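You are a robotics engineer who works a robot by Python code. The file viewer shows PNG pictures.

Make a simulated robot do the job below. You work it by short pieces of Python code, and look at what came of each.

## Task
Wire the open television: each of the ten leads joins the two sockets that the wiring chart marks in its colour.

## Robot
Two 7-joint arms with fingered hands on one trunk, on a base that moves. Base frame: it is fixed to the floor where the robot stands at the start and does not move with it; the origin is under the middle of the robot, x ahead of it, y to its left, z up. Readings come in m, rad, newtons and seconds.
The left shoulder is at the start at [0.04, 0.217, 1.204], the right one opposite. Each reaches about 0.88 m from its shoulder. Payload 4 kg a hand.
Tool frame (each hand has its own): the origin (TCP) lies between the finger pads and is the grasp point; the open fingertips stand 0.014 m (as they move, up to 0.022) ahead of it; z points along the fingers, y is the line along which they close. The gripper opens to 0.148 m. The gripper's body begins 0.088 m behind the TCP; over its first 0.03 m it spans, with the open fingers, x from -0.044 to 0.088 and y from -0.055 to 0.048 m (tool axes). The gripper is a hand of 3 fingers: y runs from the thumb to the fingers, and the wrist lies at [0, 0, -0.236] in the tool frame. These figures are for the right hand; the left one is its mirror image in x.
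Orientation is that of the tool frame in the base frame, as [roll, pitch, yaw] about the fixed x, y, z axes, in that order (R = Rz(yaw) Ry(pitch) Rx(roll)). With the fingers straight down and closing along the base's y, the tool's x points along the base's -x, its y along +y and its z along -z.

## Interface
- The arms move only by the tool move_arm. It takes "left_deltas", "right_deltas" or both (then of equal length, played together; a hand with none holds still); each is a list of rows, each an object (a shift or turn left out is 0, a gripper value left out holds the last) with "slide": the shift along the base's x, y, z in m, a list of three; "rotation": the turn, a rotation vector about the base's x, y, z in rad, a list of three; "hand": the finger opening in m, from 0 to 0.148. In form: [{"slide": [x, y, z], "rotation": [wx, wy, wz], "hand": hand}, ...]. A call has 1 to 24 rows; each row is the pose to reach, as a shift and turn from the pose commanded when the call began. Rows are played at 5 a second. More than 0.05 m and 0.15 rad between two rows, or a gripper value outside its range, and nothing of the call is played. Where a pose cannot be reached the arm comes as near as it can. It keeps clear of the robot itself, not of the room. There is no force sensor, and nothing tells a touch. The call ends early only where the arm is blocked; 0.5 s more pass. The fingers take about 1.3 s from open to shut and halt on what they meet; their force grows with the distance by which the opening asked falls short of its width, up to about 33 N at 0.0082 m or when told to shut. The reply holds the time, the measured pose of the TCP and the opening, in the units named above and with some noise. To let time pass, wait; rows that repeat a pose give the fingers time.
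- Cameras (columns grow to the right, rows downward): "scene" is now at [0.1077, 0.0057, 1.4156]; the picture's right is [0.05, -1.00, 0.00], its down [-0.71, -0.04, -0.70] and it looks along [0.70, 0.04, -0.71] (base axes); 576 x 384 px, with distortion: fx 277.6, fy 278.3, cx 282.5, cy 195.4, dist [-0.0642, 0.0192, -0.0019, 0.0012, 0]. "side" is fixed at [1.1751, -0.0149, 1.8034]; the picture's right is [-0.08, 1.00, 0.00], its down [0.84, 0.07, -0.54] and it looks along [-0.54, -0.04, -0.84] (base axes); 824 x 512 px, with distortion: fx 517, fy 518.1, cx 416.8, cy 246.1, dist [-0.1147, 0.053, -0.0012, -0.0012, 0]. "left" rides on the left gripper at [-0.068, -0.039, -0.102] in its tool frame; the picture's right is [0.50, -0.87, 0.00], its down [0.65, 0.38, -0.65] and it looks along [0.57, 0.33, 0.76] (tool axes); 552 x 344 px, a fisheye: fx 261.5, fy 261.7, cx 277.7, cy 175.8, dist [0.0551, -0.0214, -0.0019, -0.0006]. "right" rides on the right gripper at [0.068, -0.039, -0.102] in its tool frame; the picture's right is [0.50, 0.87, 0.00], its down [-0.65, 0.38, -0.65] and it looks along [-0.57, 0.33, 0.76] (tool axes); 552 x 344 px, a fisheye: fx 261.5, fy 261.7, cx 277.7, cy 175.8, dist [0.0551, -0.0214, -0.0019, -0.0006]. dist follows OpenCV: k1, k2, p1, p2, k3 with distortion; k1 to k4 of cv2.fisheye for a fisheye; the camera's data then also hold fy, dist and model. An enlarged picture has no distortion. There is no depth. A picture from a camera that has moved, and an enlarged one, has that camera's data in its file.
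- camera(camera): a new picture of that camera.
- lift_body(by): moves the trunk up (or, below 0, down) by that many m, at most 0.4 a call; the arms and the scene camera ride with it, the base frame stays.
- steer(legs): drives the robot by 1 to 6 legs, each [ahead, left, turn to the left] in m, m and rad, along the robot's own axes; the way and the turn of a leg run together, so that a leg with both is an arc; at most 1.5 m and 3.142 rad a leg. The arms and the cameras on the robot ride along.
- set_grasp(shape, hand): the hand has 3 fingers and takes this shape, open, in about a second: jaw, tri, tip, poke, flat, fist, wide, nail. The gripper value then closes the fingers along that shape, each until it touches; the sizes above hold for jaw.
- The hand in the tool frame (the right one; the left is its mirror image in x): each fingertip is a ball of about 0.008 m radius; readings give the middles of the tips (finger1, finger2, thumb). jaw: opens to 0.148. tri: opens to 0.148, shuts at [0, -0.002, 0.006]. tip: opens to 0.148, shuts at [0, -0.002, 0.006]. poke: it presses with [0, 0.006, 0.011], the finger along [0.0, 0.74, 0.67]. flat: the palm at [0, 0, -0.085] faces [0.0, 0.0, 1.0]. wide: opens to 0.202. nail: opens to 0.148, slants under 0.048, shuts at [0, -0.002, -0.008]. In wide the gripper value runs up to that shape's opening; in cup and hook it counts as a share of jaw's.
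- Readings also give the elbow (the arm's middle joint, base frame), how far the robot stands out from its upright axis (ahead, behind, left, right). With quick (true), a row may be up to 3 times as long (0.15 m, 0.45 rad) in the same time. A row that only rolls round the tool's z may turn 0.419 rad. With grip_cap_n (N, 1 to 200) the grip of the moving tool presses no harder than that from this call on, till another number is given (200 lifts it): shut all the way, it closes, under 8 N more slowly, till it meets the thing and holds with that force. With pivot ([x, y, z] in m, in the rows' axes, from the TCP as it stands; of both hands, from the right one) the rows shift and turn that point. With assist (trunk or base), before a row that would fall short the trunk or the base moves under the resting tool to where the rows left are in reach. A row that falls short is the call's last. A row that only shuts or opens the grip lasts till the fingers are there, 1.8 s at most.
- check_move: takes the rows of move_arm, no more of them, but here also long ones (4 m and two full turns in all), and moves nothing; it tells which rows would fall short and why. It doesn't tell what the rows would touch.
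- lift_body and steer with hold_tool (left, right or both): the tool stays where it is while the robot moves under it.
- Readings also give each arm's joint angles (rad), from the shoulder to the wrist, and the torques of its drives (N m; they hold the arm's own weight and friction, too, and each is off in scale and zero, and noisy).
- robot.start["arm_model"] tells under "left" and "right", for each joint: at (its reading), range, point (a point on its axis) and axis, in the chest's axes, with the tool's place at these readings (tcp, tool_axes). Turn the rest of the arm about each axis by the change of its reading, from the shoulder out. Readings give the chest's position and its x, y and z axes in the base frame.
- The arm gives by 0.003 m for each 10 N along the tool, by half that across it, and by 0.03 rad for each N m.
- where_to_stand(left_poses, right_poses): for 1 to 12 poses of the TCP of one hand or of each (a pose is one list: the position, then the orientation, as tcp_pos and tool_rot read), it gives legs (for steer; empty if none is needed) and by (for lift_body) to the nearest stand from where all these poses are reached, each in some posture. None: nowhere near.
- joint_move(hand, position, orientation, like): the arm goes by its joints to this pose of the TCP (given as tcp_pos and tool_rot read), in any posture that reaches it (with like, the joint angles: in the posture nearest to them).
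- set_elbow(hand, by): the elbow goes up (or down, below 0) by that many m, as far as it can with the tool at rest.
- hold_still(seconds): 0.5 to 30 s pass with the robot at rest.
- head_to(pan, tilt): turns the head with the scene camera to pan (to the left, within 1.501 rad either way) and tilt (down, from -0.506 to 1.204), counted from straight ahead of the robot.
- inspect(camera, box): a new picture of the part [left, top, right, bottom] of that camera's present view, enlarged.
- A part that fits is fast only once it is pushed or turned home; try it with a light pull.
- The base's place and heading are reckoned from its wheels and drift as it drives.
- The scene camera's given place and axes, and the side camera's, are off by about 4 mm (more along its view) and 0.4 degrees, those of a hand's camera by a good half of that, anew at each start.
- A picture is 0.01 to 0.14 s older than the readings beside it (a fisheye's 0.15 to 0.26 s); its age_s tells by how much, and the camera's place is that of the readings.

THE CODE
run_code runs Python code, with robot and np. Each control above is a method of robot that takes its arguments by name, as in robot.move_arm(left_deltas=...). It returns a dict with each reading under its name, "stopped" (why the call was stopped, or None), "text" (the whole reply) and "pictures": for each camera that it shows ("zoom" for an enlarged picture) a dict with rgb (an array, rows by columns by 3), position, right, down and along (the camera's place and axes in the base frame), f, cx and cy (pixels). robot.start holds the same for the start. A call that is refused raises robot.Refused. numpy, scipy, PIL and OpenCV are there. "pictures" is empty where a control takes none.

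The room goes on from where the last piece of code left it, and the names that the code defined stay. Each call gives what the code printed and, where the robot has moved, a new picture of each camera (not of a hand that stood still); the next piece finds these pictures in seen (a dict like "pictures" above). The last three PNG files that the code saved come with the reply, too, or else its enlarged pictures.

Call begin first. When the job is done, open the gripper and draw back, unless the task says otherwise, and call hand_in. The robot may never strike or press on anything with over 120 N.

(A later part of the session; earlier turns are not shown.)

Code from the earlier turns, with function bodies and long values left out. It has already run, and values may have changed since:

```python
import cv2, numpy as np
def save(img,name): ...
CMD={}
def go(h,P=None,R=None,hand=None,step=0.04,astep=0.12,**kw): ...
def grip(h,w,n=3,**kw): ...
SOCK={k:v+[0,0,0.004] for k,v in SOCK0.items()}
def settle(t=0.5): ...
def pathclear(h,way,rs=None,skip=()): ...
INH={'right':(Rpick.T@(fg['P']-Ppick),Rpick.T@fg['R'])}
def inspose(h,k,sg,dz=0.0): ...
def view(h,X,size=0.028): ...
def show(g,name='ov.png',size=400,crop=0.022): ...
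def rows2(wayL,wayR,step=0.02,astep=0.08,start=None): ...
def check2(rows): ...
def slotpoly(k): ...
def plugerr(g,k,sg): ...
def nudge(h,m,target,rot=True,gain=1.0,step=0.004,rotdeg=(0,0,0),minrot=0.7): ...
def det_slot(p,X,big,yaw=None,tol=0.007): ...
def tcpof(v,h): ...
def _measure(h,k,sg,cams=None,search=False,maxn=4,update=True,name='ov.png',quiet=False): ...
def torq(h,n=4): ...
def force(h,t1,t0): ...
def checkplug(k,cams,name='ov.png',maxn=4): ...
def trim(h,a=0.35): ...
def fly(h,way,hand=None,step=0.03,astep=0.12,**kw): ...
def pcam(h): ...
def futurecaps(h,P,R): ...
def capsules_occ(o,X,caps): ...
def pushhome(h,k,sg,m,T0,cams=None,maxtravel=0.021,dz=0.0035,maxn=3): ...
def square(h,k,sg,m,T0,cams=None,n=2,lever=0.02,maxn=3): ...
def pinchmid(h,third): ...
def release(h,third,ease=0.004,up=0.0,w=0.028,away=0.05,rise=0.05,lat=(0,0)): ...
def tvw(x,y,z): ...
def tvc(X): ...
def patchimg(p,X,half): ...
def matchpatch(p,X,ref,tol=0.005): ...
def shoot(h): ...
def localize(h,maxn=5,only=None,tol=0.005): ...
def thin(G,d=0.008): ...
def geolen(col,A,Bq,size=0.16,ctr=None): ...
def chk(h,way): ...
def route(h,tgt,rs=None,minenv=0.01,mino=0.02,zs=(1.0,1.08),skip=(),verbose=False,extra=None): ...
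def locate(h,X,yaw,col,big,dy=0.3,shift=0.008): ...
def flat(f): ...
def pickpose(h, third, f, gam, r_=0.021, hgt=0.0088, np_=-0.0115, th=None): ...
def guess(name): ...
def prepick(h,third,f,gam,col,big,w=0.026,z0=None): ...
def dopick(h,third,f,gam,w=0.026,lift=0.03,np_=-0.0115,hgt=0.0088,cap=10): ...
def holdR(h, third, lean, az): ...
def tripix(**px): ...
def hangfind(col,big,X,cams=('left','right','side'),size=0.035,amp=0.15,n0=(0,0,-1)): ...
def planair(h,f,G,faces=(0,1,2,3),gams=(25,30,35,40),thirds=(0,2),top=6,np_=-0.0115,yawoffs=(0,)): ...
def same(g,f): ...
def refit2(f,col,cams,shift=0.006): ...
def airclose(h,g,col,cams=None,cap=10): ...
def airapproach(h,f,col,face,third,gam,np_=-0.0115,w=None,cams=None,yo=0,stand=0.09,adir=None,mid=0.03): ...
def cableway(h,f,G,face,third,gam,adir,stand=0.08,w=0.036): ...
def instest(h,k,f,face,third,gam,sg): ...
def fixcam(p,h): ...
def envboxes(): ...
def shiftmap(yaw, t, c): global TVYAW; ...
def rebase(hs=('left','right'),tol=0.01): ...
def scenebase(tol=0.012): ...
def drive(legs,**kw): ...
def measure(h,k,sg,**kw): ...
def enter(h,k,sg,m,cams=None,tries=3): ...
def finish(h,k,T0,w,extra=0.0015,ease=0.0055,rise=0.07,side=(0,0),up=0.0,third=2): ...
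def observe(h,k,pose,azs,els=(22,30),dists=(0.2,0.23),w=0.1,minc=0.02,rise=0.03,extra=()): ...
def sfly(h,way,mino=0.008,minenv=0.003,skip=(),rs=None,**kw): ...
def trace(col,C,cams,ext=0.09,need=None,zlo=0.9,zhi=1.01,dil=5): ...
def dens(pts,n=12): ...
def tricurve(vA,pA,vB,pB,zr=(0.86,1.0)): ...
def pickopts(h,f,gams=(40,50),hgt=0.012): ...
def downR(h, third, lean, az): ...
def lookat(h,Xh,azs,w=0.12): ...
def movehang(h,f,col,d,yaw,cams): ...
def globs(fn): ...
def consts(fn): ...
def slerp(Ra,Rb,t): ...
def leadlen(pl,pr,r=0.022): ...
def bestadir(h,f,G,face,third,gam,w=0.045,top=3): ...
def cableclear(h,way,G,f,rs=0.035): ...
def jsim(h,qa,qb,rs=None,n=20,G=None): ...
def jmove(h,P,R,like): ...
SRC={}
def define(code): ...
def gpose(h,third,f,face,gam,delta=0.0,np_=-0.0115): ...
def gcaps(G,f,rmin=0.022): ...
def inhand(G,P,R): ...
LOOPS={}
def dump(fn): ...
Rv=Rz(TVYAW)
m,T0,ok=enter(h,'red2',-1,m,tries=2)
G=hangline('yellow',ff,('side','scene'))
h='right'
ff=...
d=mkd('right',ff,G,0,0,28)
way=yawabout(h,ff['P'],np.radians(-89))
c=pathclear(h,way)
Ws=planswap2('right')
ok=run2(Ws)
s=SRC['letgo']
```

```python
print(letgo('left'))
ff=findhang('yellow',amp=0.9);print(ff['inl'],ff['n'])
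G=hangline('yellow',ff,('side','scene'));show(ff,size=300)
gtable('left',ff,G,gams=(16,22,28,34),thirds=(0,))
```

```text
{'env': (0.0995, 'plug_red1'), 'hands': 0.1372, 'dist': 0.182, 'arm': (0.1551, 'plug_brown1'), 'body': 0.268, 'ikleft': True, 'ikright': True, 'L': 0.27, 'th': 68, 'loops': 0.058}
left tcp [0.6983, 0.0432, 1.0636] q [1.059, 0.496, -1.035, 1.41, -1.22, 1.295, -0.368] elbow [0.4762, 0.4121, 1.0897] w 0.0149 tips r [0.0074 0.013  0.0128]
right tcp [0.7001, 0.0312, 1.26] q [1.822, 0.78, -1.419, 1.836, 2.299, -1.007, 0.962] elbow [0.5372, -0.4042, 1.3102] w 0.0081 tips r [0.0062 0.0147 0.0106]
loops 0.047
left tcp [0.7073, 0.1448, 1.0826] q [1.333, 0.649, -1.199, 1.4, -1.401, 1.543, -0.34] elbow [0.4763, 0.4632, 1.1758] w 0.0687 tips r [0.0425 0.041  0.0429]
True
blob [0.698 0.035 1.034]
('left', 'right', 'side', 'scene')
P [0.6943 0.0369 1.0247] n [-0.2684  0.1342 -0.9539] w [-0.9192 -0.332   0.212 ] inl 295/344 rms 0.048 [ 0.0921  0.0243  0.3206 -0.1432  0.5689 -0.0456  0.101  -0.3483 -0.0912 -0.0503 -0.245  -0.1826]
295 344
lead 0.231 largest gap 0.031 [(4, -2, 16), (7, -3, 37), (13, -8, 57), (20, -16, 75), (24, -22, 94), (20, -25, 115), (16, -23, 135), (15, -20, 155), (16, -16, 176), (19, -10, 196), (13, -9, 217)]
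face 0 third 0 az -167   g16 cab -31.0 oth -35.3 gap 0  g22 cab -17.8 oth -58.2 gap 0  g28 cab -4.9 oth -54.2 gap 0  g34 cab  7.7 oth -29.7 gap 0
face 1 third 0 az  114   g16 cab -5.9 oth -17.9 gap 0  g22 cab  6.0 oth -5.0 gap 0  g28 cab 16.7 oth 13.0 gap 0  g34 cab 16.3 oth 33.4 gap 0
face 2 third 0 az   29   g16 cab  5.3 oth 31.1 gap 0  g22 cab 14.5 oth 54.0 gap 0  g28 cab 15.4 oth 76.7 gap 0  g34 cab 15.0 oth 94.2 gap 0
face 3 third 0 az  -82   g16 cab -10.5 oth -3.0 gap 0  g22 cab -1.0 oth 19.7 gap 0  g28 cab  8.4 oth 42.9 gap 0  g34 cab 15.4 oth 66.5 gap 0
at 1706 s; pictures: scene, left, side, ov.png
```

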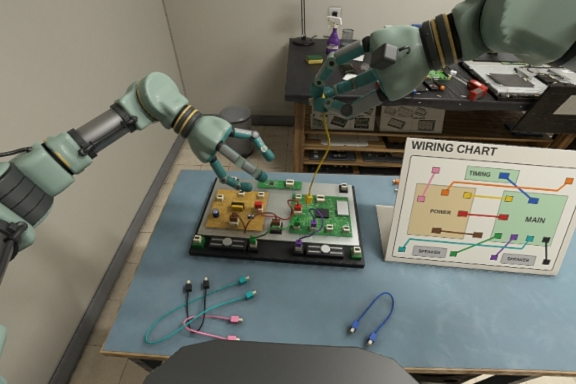

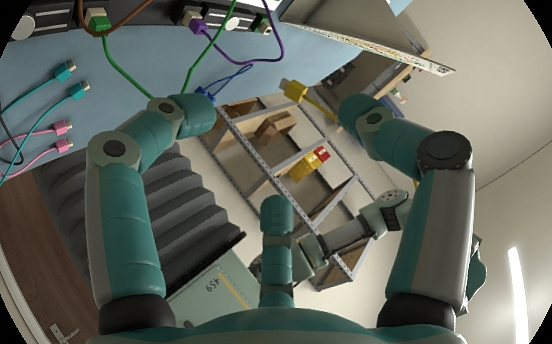

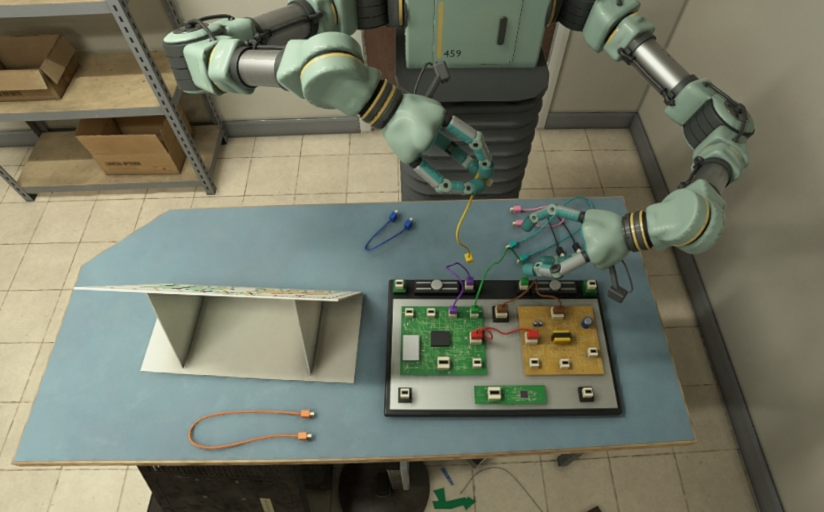

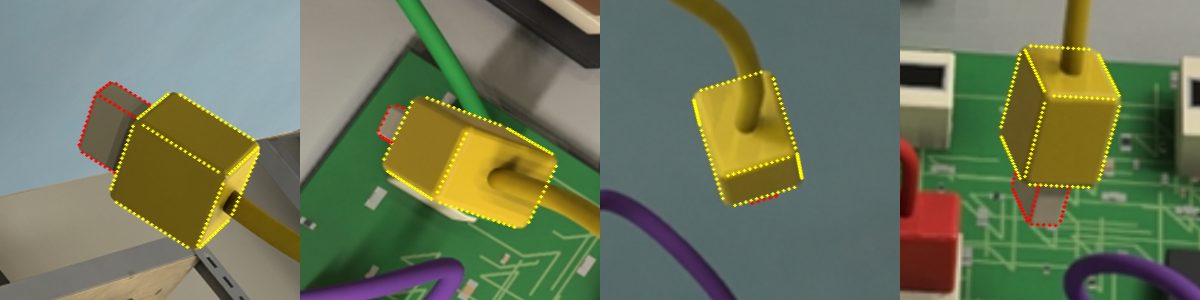

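```python
D=plan2('left',ff,G,'yellow1',94,gams=(18,22),dls=(0,),thirds=(0,2),yaws=(0,),spots=((0.64,0.08,1.06),(0.60,0.08,1.06)),partner='yellow2')
```

```text
face 2 third 0 g22 d0 yaw 0 spot (0.6, 0.08, 1.06) gap 0 az -85 cab 0.013 oth 0.054 mg 0.51 0 0 [-1.7  2.4 -1.6] [-1.9  1.6 -0.7]
face 2 third 2 g22 d0 yaw 0 spot (0.6, 0.08, 1.06) gap 2 az -85 cab 0.013 oth 0.054 mg 0.51 0 0 [-1.7  2.3  0.5] [-1.8  1.6  1.4]
{'cable': 8, 'ik': 4, 'arm': 2}
at 1706 s; pictures: none, as the robot has not moved
```

```python
d=D[0]
go('left',CMD['left'][0]+np.array([0.0,0.05,0.02]),step=0.02)
if moveholder('right',d,'yellow',None,wait=3):
    f=refit3(d['f'],'yellow')
    if f:
        ff=f;G=hangline('yellow',ff,('side','scene'))
        D=plan2('left',ff,G,'yellow1',94,gams=(18,22,26),dls=(0,),thirds=(0,2),yaws=(0,),partner='yellow2');show(ff,size=300)
```

```text
holder every row is in reach 0.1651 (0.2308, 'chart') lead to other hand 0.108
('left', 'right', 'side', 'scene')
P [0.6029 0.0792 1.0596] n [-0.2497  0.1437 -0.9576] w [-0.9317 -0.3049  0.1972] inl 274/331 rms 0.048 [ 0.6 -0.1  0.3 -0.2 -0.4 -0.1 -0.1  0.   0.  -0.4  0.4 -0.3]
lead 0.227 largest gap 0.029 [(4, -2, 16), (3, -3, 37), (6, -8, 58), (16, -15, 76), (19, -21, 96), (15, -23, 117), (10, -26, 138), (14, -21, 158), (12, -16, 179), (9, -11, 200), (7, -9, 221)]
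face 2 third 0 g26 d0 yaw 0 spot None gap 0 az -85 cab 0.014 oth 0.067 mg 0.42 0 0 [-1.8  2.4 -1.8] [-1.9  1.6 -0.7]
face 2 third 2 g26 d0 yaw 0 spot None gap 2 az -85 cab 0.014 oth 0.067 mg 0.46 0 0 [-1.7  2.4  0.3] [-1.8  1.6  1.4]
face 2 third 0 g22 d0 yaw 0 spot None gap 0 az -85 cab 0.014 oth 0.052 mg 0.49 0 0 [-1.8  2.4 -1.7] [-1.9  1.6 -0.7]
face 2 third 2 g22 d0 yaw 0 spot None gap 2 az -85 cab 0.014 oth 0.052 mg 0.49 0 0 [-1.7  2.3  0.4] [-1.8  1.6  1.4]
{'cable': 6, 'arm': 2}
at 1714 s; pictures: scene, right, left, side, ov.png
```

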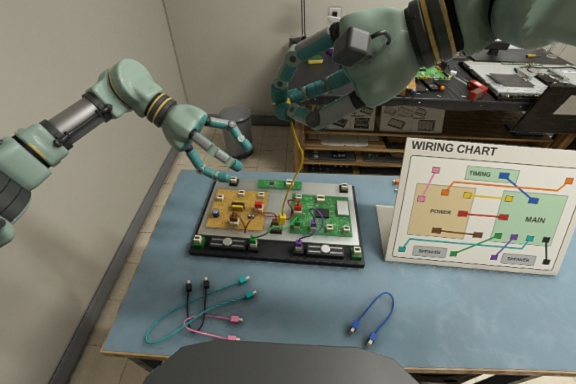

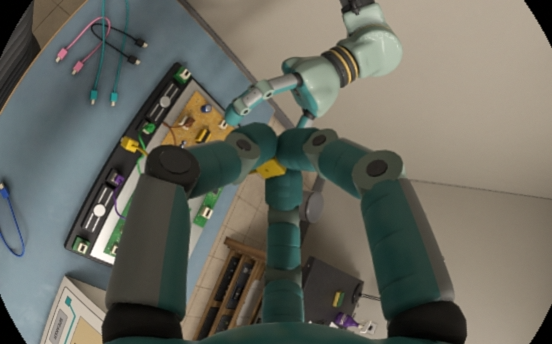

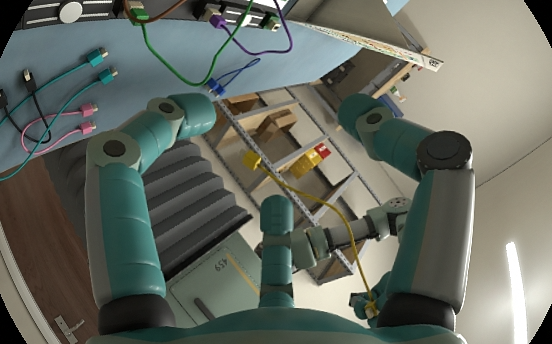

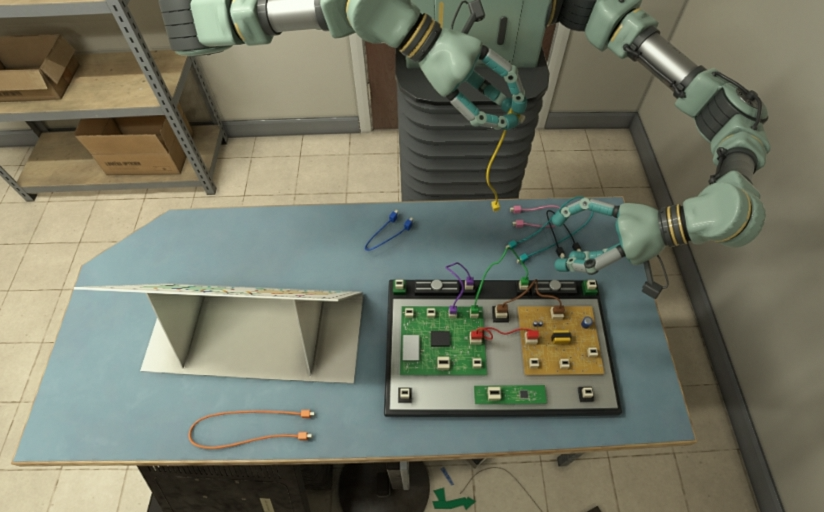

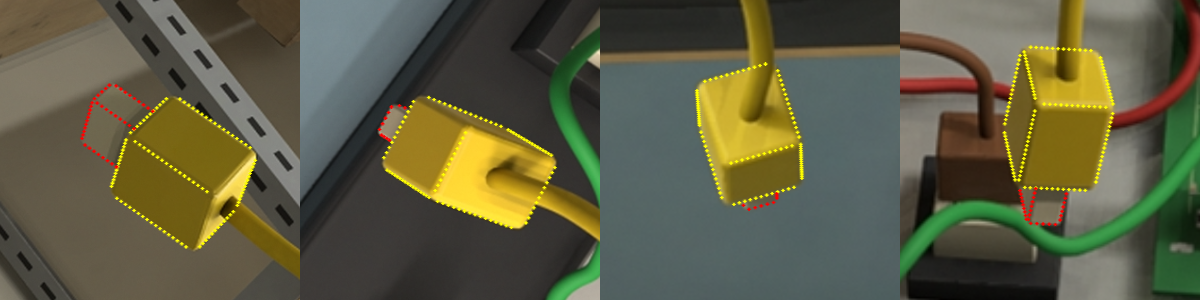

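```python
d=[x for x in D if x['gam']==22 and x['third']==0][0]
g=airgrab('left',d,'yellow',moved=True)
if 'left' in INH:
    grip('left',0.0,n=1,grip_cap_n=7);insinfo('left','yellow1');insinfo('right','yellow2')
```

```text
('left', 'right', 'side', 'scene')
P [0.6029 0.0792 1.0596] n [-0.2509  0.1432 -0.9574] w [-0.9314 -0.3053  0.1985] inl 280/340 rms 0.048 [ 0.6 -0.1  0.3 -0.2 -0.4 -0.1 -0.1  0.   0.  -0.3  0.4 -0.3]
1 lead 0.042 loops 0.07 True (0.1248, 'plug_brown2') 0.1089 (0.2255, 'chart') True
left tcp [0.6731, 0.0949, 1.0647] q [1.745, -0.058, -2.009, 0.717, -1.784, 2.529, -2.138] elbow [0.5622, 0.2225, 1.2879] w 0.0399 tips r [0.0272 0.0279 0.0281]
('left', 'right', 'scene')
P [0.5994 0.0797 1.0593] n [-0.2784  0.1368 -0.9507] w [-0.9099 -0.3545  0.2154] inl 189/233 rms 0.051 [ 0.  -0.4  0.  -0.   0.3  0.1  0.   0.  -0.1]
P [0.5981 0.0786 1.0602] n [-0.2676  0.1413 -0.9531] w [-0.9202 -0.331   0.2092] inl 154/191 rms 0.053 [ 0.1 -0.8 -0.  -0.1  0.8  0. ]
P [0.5983 0.0794 1.0599] n [-0.2715  0.1375 -0.9526] w [-0.9172 -0.3368  0.2128] inl 167/212 rms 0.050 [-0.  -0.1  0.   0.   0.1 -0. ]
err tool mm [-0.1  2.   0.6] rot 0.5
P [0.5982 0.0795 1.0589] n [-0.2742  0.1393 -0.9515] w [-0.9175 -0.3342  0.2155] inl 165/210 rms 0.051 [-0.6 -0.  -0.5  0.6  0.   0.5]
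err tool mm [-0.5 -0.8  0.2] rot 0.4
0.0072
P [0.5975 0.0821 1.0596] n [-0.3615  0.0853 -0.9285] w [-0.8832 -0.3505  0.3116] inl 78/118 rms 0.056 [-0.4572  0.0028 -0.2286  0.4609  0.1137  0.2508]
z in plug [-0.02  0.27  0.96] tips [[3.5, -14.4, -9.8], [-10.1, -1.2, -12.1], [13.1, -1.2, -11.7]]
left tcp [0.6114, 0.08, 1.071] q [1.719, 0.112, -1.763, 1.178, -1.728, 2.346, -1.616] elbow [0.5566, 0.2843, 1.2858] w 0.0072 tips r [0.0075 0.015  0.011 ]
left yellow1 sg 1 third az -85 gap az 94 (0.0068, 'plug_red1') {'green': 0.057, 'purple': 0.05, 'brown': 0.062, 'red': 0.026} (array([ 1.41, -0.19, -1.59,  0.28, -2.47,  1.84,  2.51]), 0.21)
left yellow1 sg -1 third az 94 gap az -85 (0.0105, 'power') {'green': 0.115, 'purple': 0.138, 'brown': 0.068, 'red': 0.031} (array([ 1.34,  0.11, -1.22,  0.47, -2.23,  1.75, -0.78]), 0.44)
right yellow2 sg 1 third az 92 gap az -87 (0.0064, 'plug_red2') {'green': 0.061, 'purple': 0.061, 'brown': 0.049, 'red': 0.008} None
right yellow2 sg -1 third az -87 gap az 92 (0.0105, 'main') {'green': 0.068, 'purple': 0.072, 'brown': 0.083, 'red': 0.011} (array([ 1.3 , -0.06, -0.91,  0.4 ,  1.67, -1.78, -2.7 ]), 0.3)
at 1732 s; pictures: scene, left, side, ov.png
```

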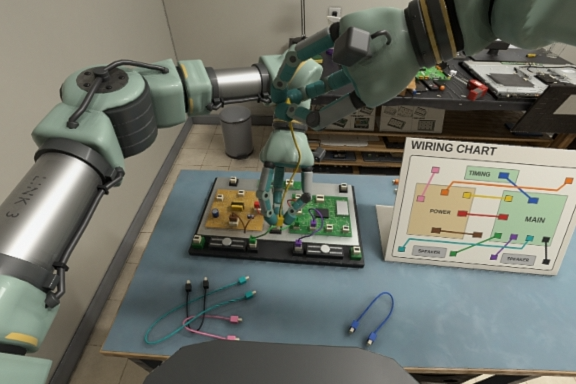

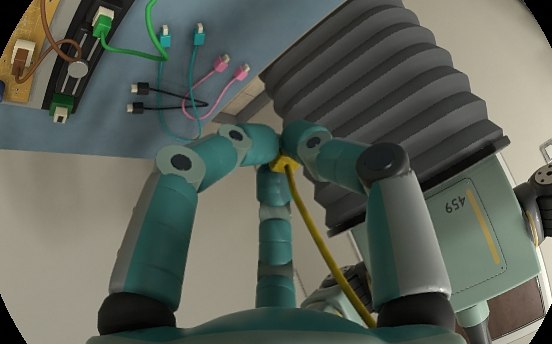

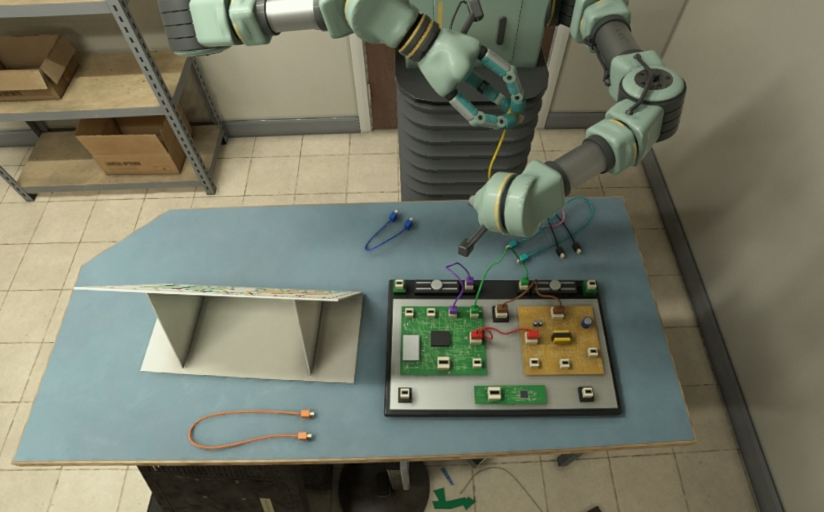

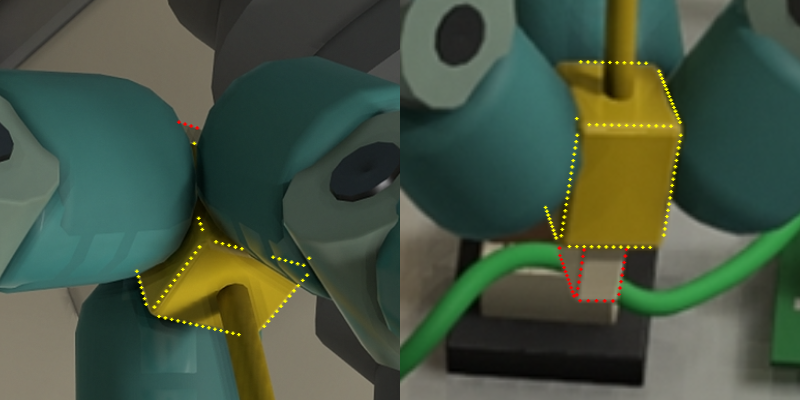

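```python
Pi,Ri=inspose('left','yellow1',-1,0.008)
ql=np.array([1.34,0.11,-1.22,0.47,-2.23,1.75,-0.78])
Rr=inspose('right','yellow2',-1,0)[1]
H=planhold('right','yellow1',(Pi,Ri),N=12000,Lmax=0.205,azr=(190,300),pref=Rr,qo=ql,wrot=0.25)
```

```text
hold [116. -43. 978.] [-0.28  0.46 -0.84] vis 0.0067 el 35 dist 0.23 L 0.191 th 61 rot 19 [ 1.33  0.09 -1.02  0.66  2.24 -2.02 -2.35]
hold [129. -30. 974.] [-0.22  0.39 -0.89] vis 0.0065 el 41 dist 0.22 L 0.176 th 66 rot 13 [ 1.36  0.01 -1.04  0.56  2.13 -1.99 -2.54]
hold [139. -52. 953.] [-0.17  0.25 -0.95] vis 0.0064 el 40 dist 0.22 L 0.175 th 51 rot 18 [ 1.37 -0.02 -1.08  0.5   2.   -1.99 -2.77]
hold [130. -17. 971.] [-0.12  0.58 -0.81] vis 0.0065 el 31 dist 0.22 L 0.167 th 65 rot 37 [ 1.27  0.2  -1.11  0.91  2.13 -1.64 -1.97]
at 1732 s; pictures: none, as the robot has not moved
```

```python
Ph,Rh=H[3]
W=plan_pair(dict(left=(Pi,Ri),right=(Ph,Rh)),N=200,Lmax=0.24)
rows=rows2(W['left'],W['right'],step=0.03,astep=0.3)
print([(int(leadlen2(r['left'],r['right'])[0]*1000),int(leadlen(r['left'],r['right'])*1000),int(np.degrees(leadlen2(r['left'],r['right'])[1]))) for r in rows])
```

```text
rolls {'left': -68, 'right': -148} {'left': False, 'right': False}
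cost 0.09 {'hands': 0.027, 'L': np.float64(0.237), 'th': 76, 'loops': 0.049, 'left': 0.43, 'right': 0.56, 'arms': 0.027} 21
[(254, 224, 51), (244, 214, 52), (236, 204, 55), (227, 195, 54), (223, 189, 55), (223, 187, 58), (212, 177, 57), (204, 169, 59), (197, 163, 64), (192, 157, 70), (189, 151, 76), (180, 144, 76), (172, 137, 72), (166, 132, 64), (166, 132, 64)]
at 1732 s; pictures: none, as the robot has not moved
```

```python
ok=run2([W]);print(ok)
if ok:
    ok=run2([dict(left=[(Pi+np.array([0,0,0.004]),Ri)],right=[(Ph,Rh)])],env=0.002,loops=0.002,step=0.008)
    m=measure('left','yellow1',-1,search=True);print(tipsin('left'))
```

```text
{'env': (0.0332, 'yellow1'), 'hands': 0.027, 'dist': 0.21, 'arm': (0.0562, 'chart'), 'body': 0.2, 'ikleft': True, 'ikright': True, 'L': 0.261, 'th': 77, 'loops': 0.049}
left tcp [0.8294, 0.1819, 0.9435] q [1.461, 0.188, -1.543, 0.641, -1.887, 1.677, -0.644] elbow [0.5527, 0.309, 1.1999] w 0.0062 tips r [0.0066 0.0146 0.011 ]
right tcp [0.7982, 0.0952, 0.9946] q [1.297, 0.218, -1.091, 0.981, 2.14, -1.681, -1.89] elbow [0.5999, -0.2112, 1.1544] w 0.0069 tips r [0.0046 0.0158 0.0114]
True
{'env': (0.0127, 'yellow1'), 'hands': 0.0368, 'dist': 0.093, 'arm': (0.0467, 'chart'), 'body': 0.363, 'ikleft': True, 'ikright': True, 'L': 0.166, 'th': 64, 'loops': 0.024}
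left tcp [0.8304, 0.1813, 0.923] q [1.428, 0.171, -1.541, 0.599, -1.883, 1.644, -0.658] elbow [0.5529, 0.3023, 1.1888] w 0.0062 tips r [0.0066 0.0146 0.011 ]
right tcp [0.7962, 0.0942, 0.9707] q [1.255, 0.213, -1.086, 0.97, 2.101, -1.651, -1.93] elbow [0.5937, -0.2119, 1.1391] w 0.0078 tips r [0.0048 0.0142 0.0114]
P [0.8273 0.1738 0.9078] n [-0.0062 -0.0321 -0.9996] w [ 0.1083 -0.9936  0.0312] inl 83/103 rms 0.063 [ 0.1141 -0.033  -0.0752 -0.1105  0.0363  0.0777]
tip [0.53 0.96 3.96] rot [-1.8  0.5  1.8] inl 83/103 offs 0.11 in hand [1.48 0.94 1.02] [-1.9  0.5  2. ] creep 1.5 [4, 4]
[[  2.7 -11.9  -8.5]
 [-11.2  -0.5 -12. ]
 [ 11.6   0.5 -10.8]]
at 1748 s; pictures: scene, right, left, side, ov.png
```

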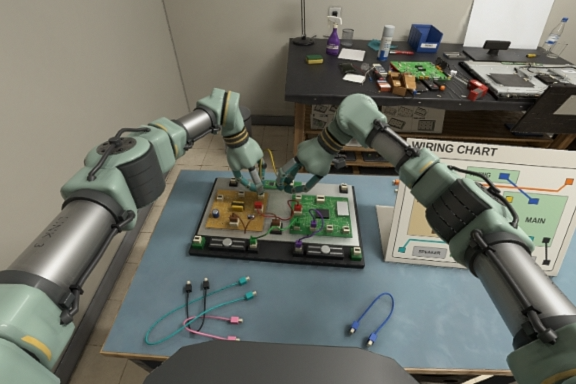

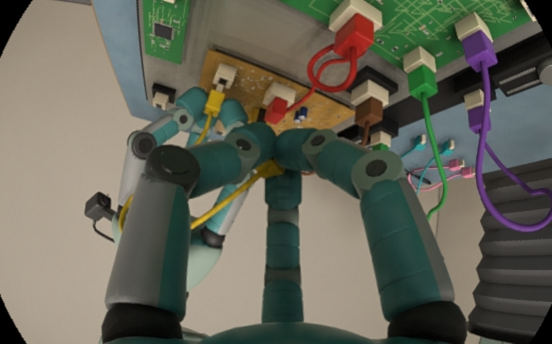

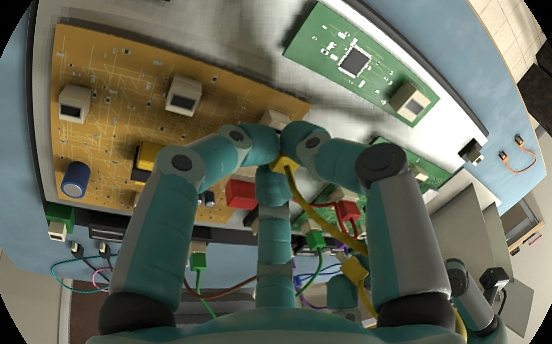

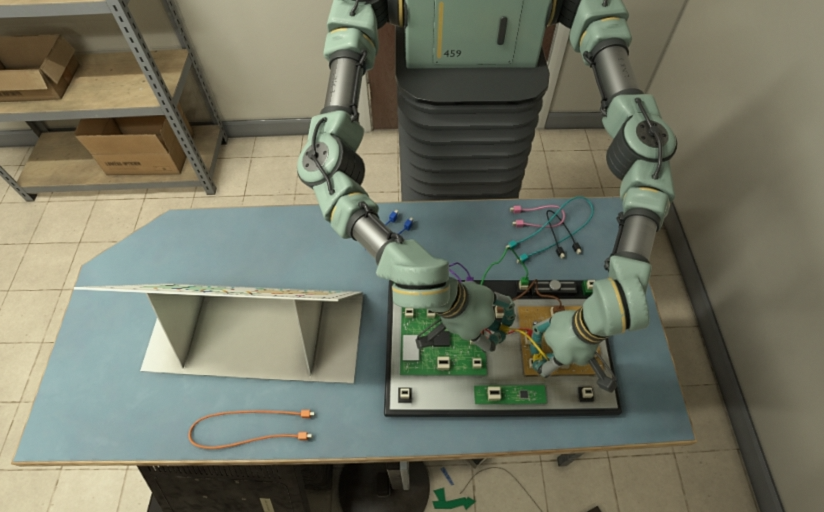

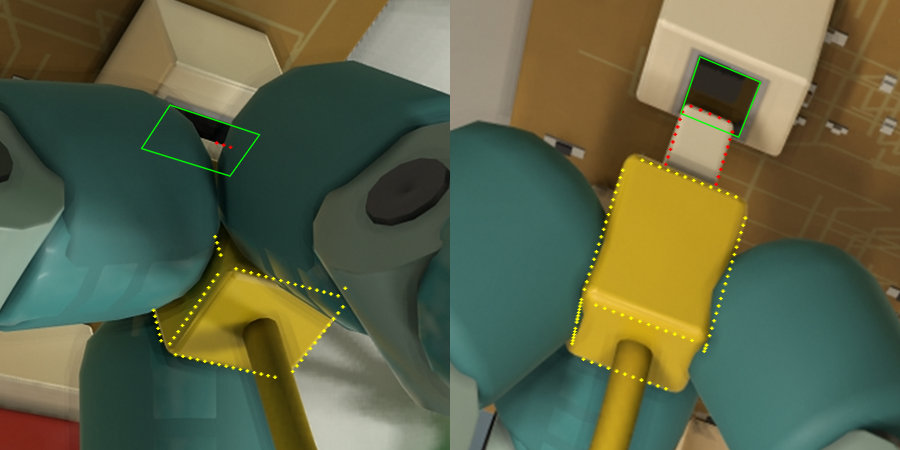

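```python
define('''
def insert(h,k,sg,m,cap=18):
    m,T0,ok=enter(h,k,sg,m,tries=2);globals()['T0']=T0;print(ok)
    if not ok: return m,None
    grip(h,0.0,n=2,grip_cap_n=cap)
    m,F=push2(h,k,sg,m,T0,maxtravel=0.02,dz=0.003,Fmax=20);print(tipsin(h))
    return m,F
def lastpush(h,T0,Fmax=15,n=3):
    for i in range(n):
        go(h,CMD[h][0]-np.array([0,0,0.0015]),step=0.001);settle(0.5);F=force(h,torq(h,2),T0);print('last',F)
        if F[2]>Fmax: break
''')
h='left';m,F=insert(h,'yellow1',-1,m)
```

```text
tip [-0.07 -0.06  3.86] rot [-0.1  0.7 -1.8] inl 75/96 offs 0.03 in hand [ 0.19  0.09 -0.01] [-0.1  0.7 -1.8] creep 2.1 [4, 4]
tip [-0.02 -0.04 -1.63] rot [ 1.6  1.6 -2.6] inl 65/80 offs 0.04 in hand [-0.05  0.16  0.54] [ 1.8  0.9 -0.8] creep 1.2 [4, 4]
  F [ 0.8 -0.3  2.6]
entered
True
tip [ 0.11  2.16 -2.99] rot [ 5.7  0.9 -3. ] inl 40/63 offs 0.03 in hand [-0.14  1.51  0.69] [ 5.9  0.2 -1.3] creep 2.2 [3, 3]
P [0.827  0.1724 0.9016] n [-0.0292  0.0673 -0.9975] w [ 0.0252 -0.9973 -0.0681] inl 69/82 rms 0.042 [-0.0768  0.0035  0.0544  0.0766 -0.0051 -0.0507]
tip [-0.08  0.38 -2.22] rot [ 3.9  1.5 -2.9] inl 69/82 offs 0.08 in hand [-0.24 -0.02  1.49] [ 4.2  0.8 -1.2] creep 2.2 [3, 3]
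  travel 3.0 lat [-0.  0.] F [-1.   0.5  7. ]
tip [-0.08  0.27 -3.22] rot [ 3.6  1.5 -2.8] inl 71/80 offs 0.05 in hand [-0.02 -0.14  0.24] [-0.3  0.1  0.1] creep 1.7 [3, 3]
  travel 6.0 lat [-0.   0.6] F [ 1.  -1.2  6.9]
tip [-0.06  0.22 -4.32] rot [ 2.9  1.7 -2.3] inl 76/84 offs 0.04 in hand [-0.17 -0.45  0.64] [-0.6  0.2  0.6] creep 2.2 [3, 3]
  travel 9.0 lat [-0.   1.1] F [-0.6 -0.5 10.6]
tip [-0.03  0.27 -8.27] rot [ 2.2  0.6 -2.5] inl 59/69 offs 0.01 in hand [ 0.14 -0.03 -0.07] [-0.8 -0.9 -0.2] creep 1.2 [3, 3]
  travel 12.0 lat [-0.1  1.5] F [ 3.1 -0.7  8.6]
[[  1.7 -11.4  -8.8]
 [-11.2  -1.2  -9.3]
 [ 10.7  -1.2  -8.4]]
at 1765 s; pictures: scene, left, side, ov.png
```

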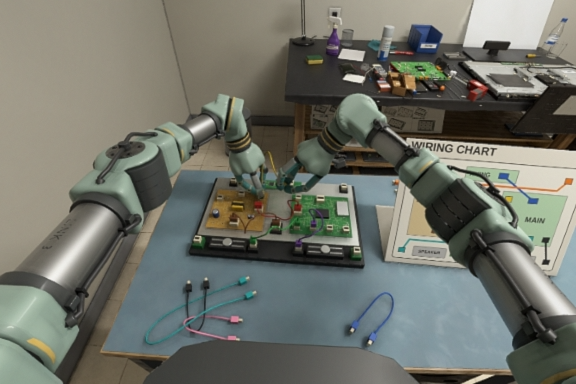

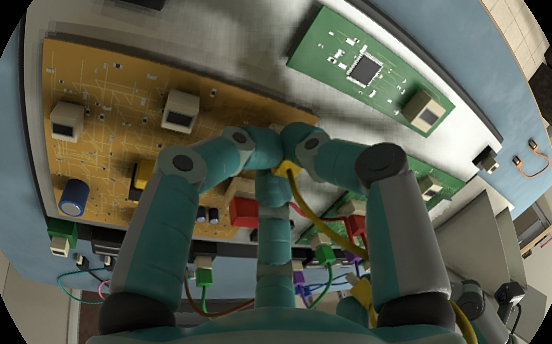

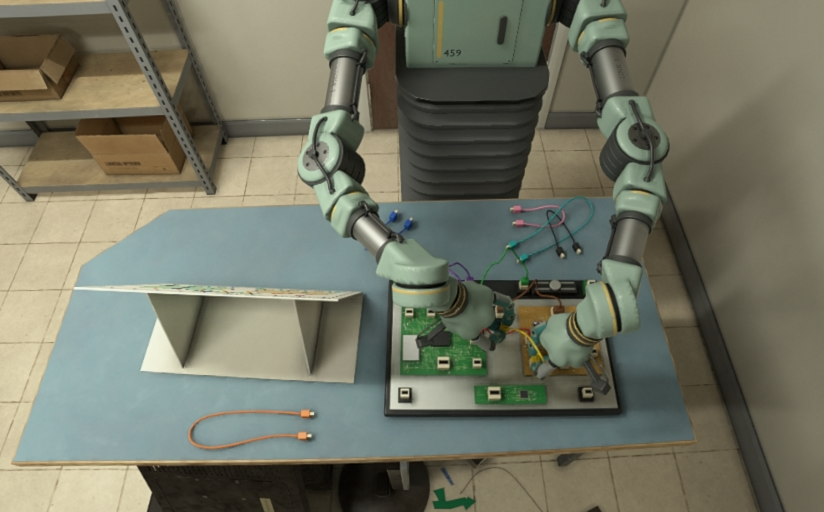

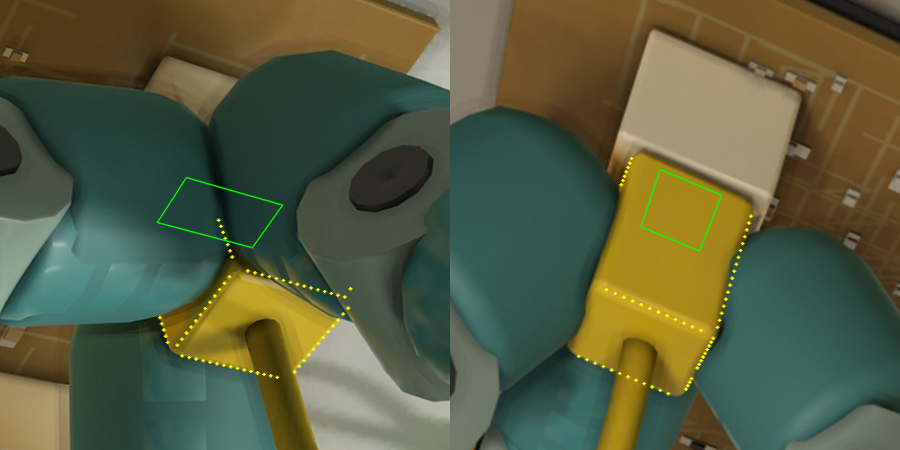

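```python
lastpush(h,T0,14,2)
release(h,'yellow1',0.026)
g=plugseat('yellow1',('left','right'))
```

```text
last [-3.2 -0.1 13.8]
last [-1.4 -0.2 15.7]
ease [-0.7 -0.4  6.9]
yellow1 offset mm [-0.12  0.45  1.09] tilt 0.9 inl 133/152
at 1775 s; pictures: scene, left, side, ov.png
```

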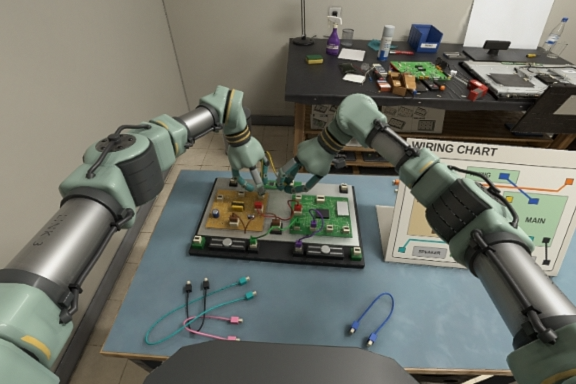

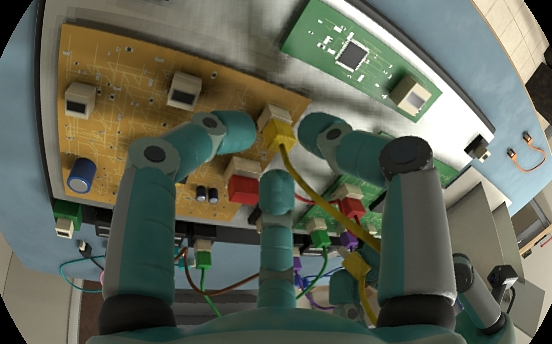

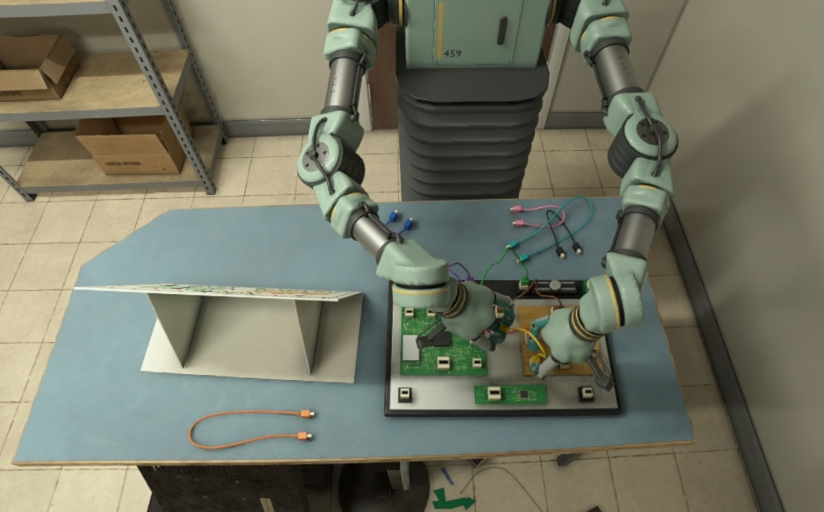

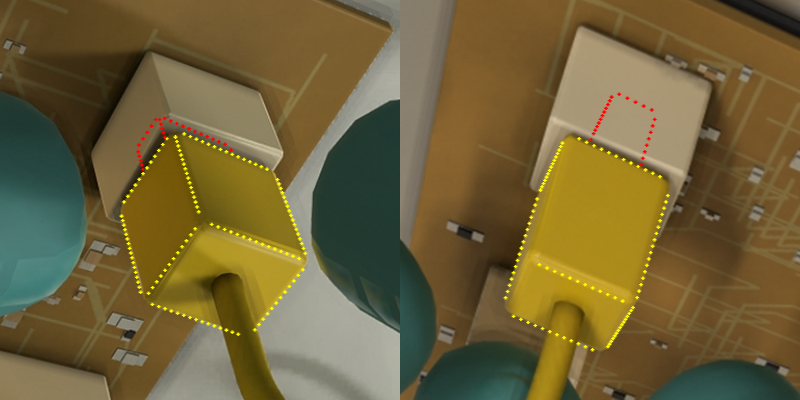

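```python
r=checkplug('yellow1',('left','right'))
dump(checkplug)
```

```text
yellow1 gap 0.01 mm [ 0.08 -0.11 -8.19] [-0.1  0.2 -3.8] inl 133/140
checkplug : DIM BIG k [] [] =>D; SOCK k [] (0, 0, -0.0002) + =>vs; cams =>c; view c X (0, 0, 0.004) + 0.028 () =>v, vs; append c OTHER ? applyloc v localize c, maxn () () v () D copy () =>D0; 0.0001 D0 3 6 fitplug vs X sockR 1 () D0 (1.5, 1, 0.7, 0.5, 0.4) 0.0002 X <code object <lambda> at 0x7fbf20198c90, file "code61", line 12> ('rngs', 'voff', 'prior') () =>g, vs; g 'views' D, g 'D' plugerr g, k 1 () =>e, a; print k 'gap %.2f mm' g 'P' [] 2 [] X 2 [] - 1000 * % np round e 2 () np round a 1 () 'inl %d/%d' g 'inl' [] g 'n' [] % () D0, g 'D' name ? show g, name () g RET
at 1775 s; pictures: ov.png
```

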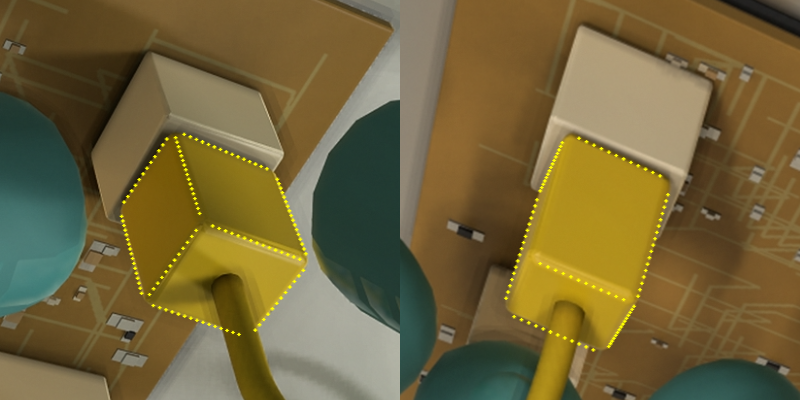

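```python
go('left',CMD['left'][0]+Rv@np.array([0,0.008,0.015]),hand=0.04,step=0.006)
go('left',CMD['left'][0]+Rv@np.array([-0.01,0.055,0.04]),step=0.01);settle(0.5);trim('left')
Pi,Ri=inspose('right','yellow2',-1,0.010)
LOOPS['yellow']=np.array([SOCK['yellow1']+Rv@np.array(p)*0.001 for p in [(0,0,16),(0,-3,50),(0,-20,80),(0,-53,90),(0,-80,70),(0,-100,35)]])
E=planeye('left','yellow2',(Pi,Ri),N=12000,azr=(60,200))
```

```text
eye [ 85.  41. 952.] [-0.12 -0.62 -0.78] vis 0.0070 el 23 dist 0.23 az 103 rot 44 [ 1.27  0.43 -1.26  1.04 -1.75  1.68  0.04]
eye [ 82.  50. 957.] [-0.05 -0.52 -0.85] vis 0.0069 el 30 dist 0.23 az 101 rot 26 [ 1.3   0.48 -1.31  1.22 -1.83  1.62 -0.1 ]
eye [ 90.  99. 965.] [-0.34 -0.32 -0.88] vis 0.0070 el 29 dist 0.26 az 91 rot 27 [ 1.49  0.21 -1.66  0.54 -1.86  2.14 -0.73]
at 1779 s; pictures: scene, left, side
```

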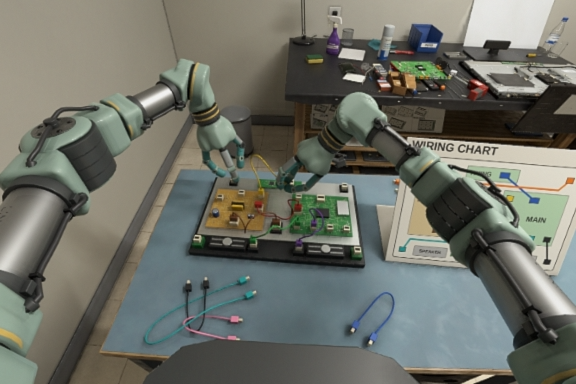

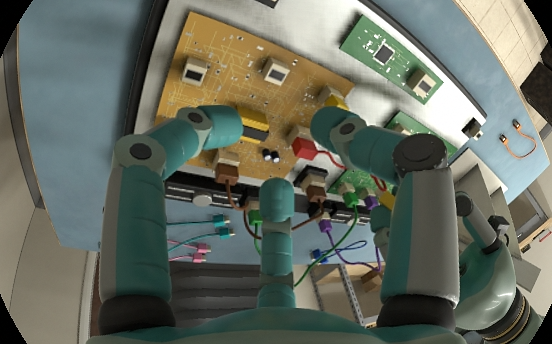

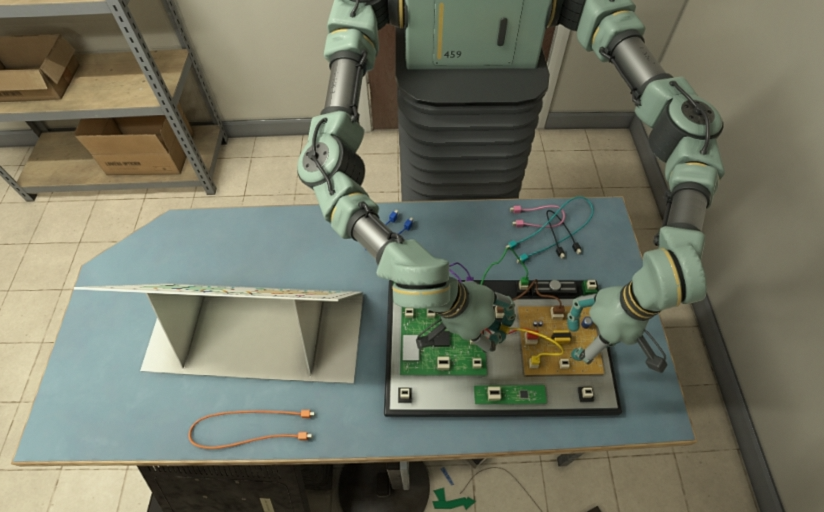

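```python
LOOPS.pop('yellow')
Wr,p=plan_one('right',(Pi,Ri),anchor='yellow1',Lmax=0.215,up0=0.0,lift=0.035,final=0.012)
if p<0.3: print(run1('right',Wr))
X=(SOCK['yellow1']+SOCK['yellow2'])/2+np.array([0,0,0.04])
vs=view('side',X,0.12);vc=view('scene',X,0.12);save(vs['rgb'],'a.png');save(vc['rgb'],'b.png')
```

```text
right roll -31 penalty 0.00 {'other': 0.102, 'L': np.float64(0.172), 'th': 71, 'loops': 0.02, 'env': 0.022, 'mg': 0.37, 'q': array([ 1.4, -0. , -1.1,  0.5,  1.9, -1.8, -2.6]), 'arms': 0.184, 'armenv': 0.053} 0
right tcp [0.8395, 0.0594, 0.932] q [1.342, 0.028, -1.122, 0.578, 1.899, -1.796, -2.566] elbow [0.5976, -0.1415, 1.1664] w 0.0073 tips r [0.0041 0.0144 0.0111]
True
at 1789 s; pictures: scene, right, side, a.png, b.png
```

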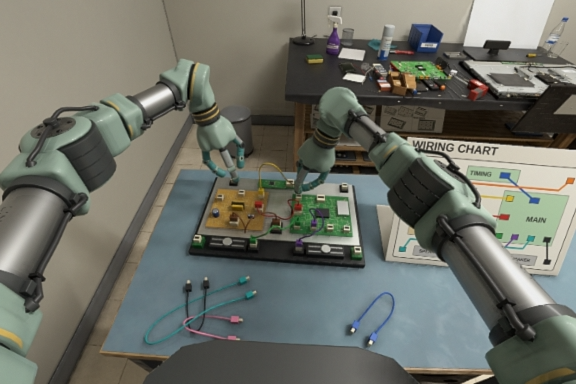

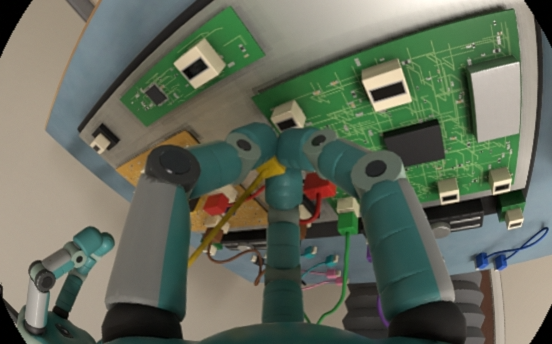

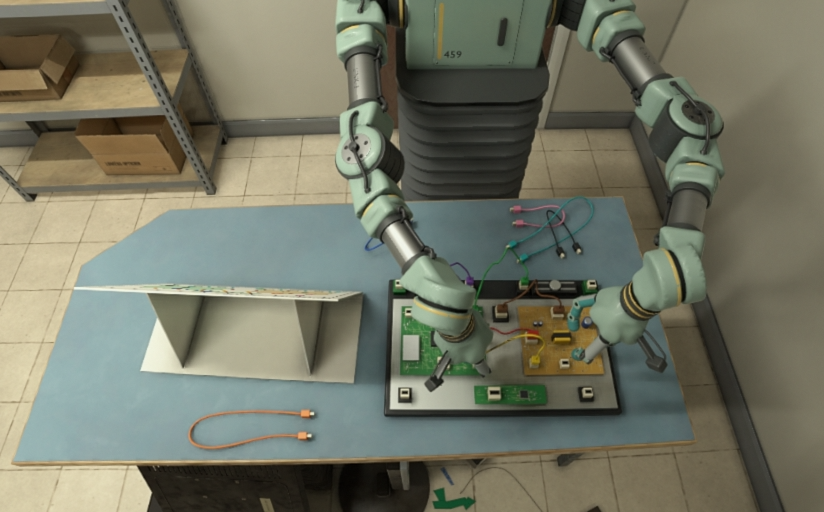

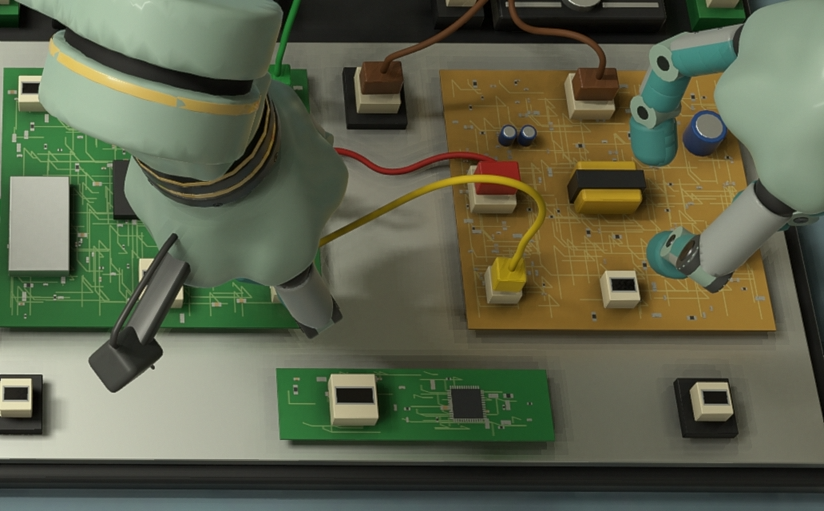

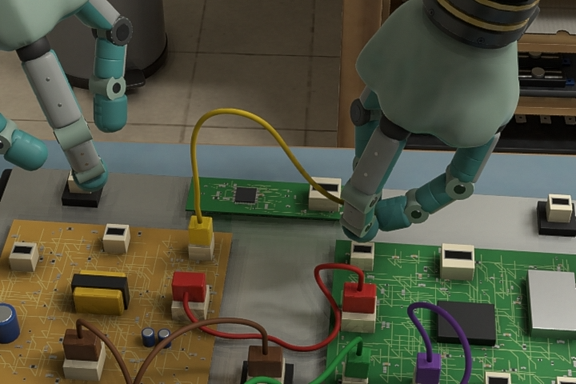

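```python
c=tricurve2(vs,[(511,267),(525,240),(542,215),(535,192),(505,180),(460,179),(410,198),(360,222),(322,242)],vc,[(200,220),(194,180),(196,135),(212,114),(240,112),(270,130),(295,162),(320,190),(343,202)],n=10)
LOOPS['yellow']=np.array(c)
E=planeye('left','yellow2',(Pi,Ri),N=12000,azr=(70,150))
w=over('left',E[0])
if w: run1('left',w,step=0.015)
fly('right',[(Pi+np.array([0,0,0.002]),Ri)],step=0.006);settle(0.7)
m=measure('right','yellow2',-1,search=True);print(tipsin('right'))
```

```text
length 0.207 [(165, 58, 913), (163, 59, 936), (164, 59, 959), (167, 57, 982), (162, 48, 1001), (160, 27, 1007), (159, 8, 993), (158, -4, 973), (158, -17, 954), (163, -34, 938)]
eye [ 92.  88. 963.] [-0.2  -0.61 -0.77] vis 0.0070 el 23 dist 0.26 az 94 rot 31 [ 1.35  0.41 -1.38  0.8  -1.69  1.88 -0.57]
eye [ 65.  32. 982.] [-0.28 -0.77 -0.57] vis 0.0070 el 21 dist 0.23 az 110 rot 64 [ 1.26  0.38 -1.25  0.82 -1.58  1.92 -0.01]
eye [ 83.  95. 961.] [-0.06 -0.31 -0.95] vis 0.0067 el 33 dist 0.26 az 97 rot 11 [ 1.42  0.49 -1.46  1.23 -1.94  1.72 -0.23]
way 1 {'ik': True, 'env': (0.0242, 'plug_brown1'), 'other': 0.101, 'arm': (0.1976, 'pink1'), 'q': array([ 1.35,  0.41, -1.38,  0.8 , -1.69,  1.88, -0.57])} 0.02
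left tcp [0.7504, 0.1965, 0.9637] q [1.356, 0.428, -1.374, 0.857, -1.689, 1.868, -0.531] elbow [0.5205, 0.3936, 1.1711] w 0.0393 tips r [0.028  0.0277 0.0278]
P [0.8356 0.0688 0.9081] n [-0.0198  0.0492 -0.9986] w [ 0.0507 -0.9975 -0.0502] inl 73/79 rms 0.050 [ 0.0673  0.0143 -0.0454 -0.0652 -0.0106  0.0473]
tip [0.65 2.7  4.29] rot [ 2.9  1.  -1.5] inl 73/79 offs 0.07 in hand [0.83 1.88 0.77] [ 2.9  0.9 -1.5] creep 1.9 [4, 4]
[[  2.8  11.7 -10.6]
 [-10.7   1.7 -11. ]
 [ 11.9   1.6 -10.1]]
at 1798 s; pictures: scene, right, left, side, ov.png
```

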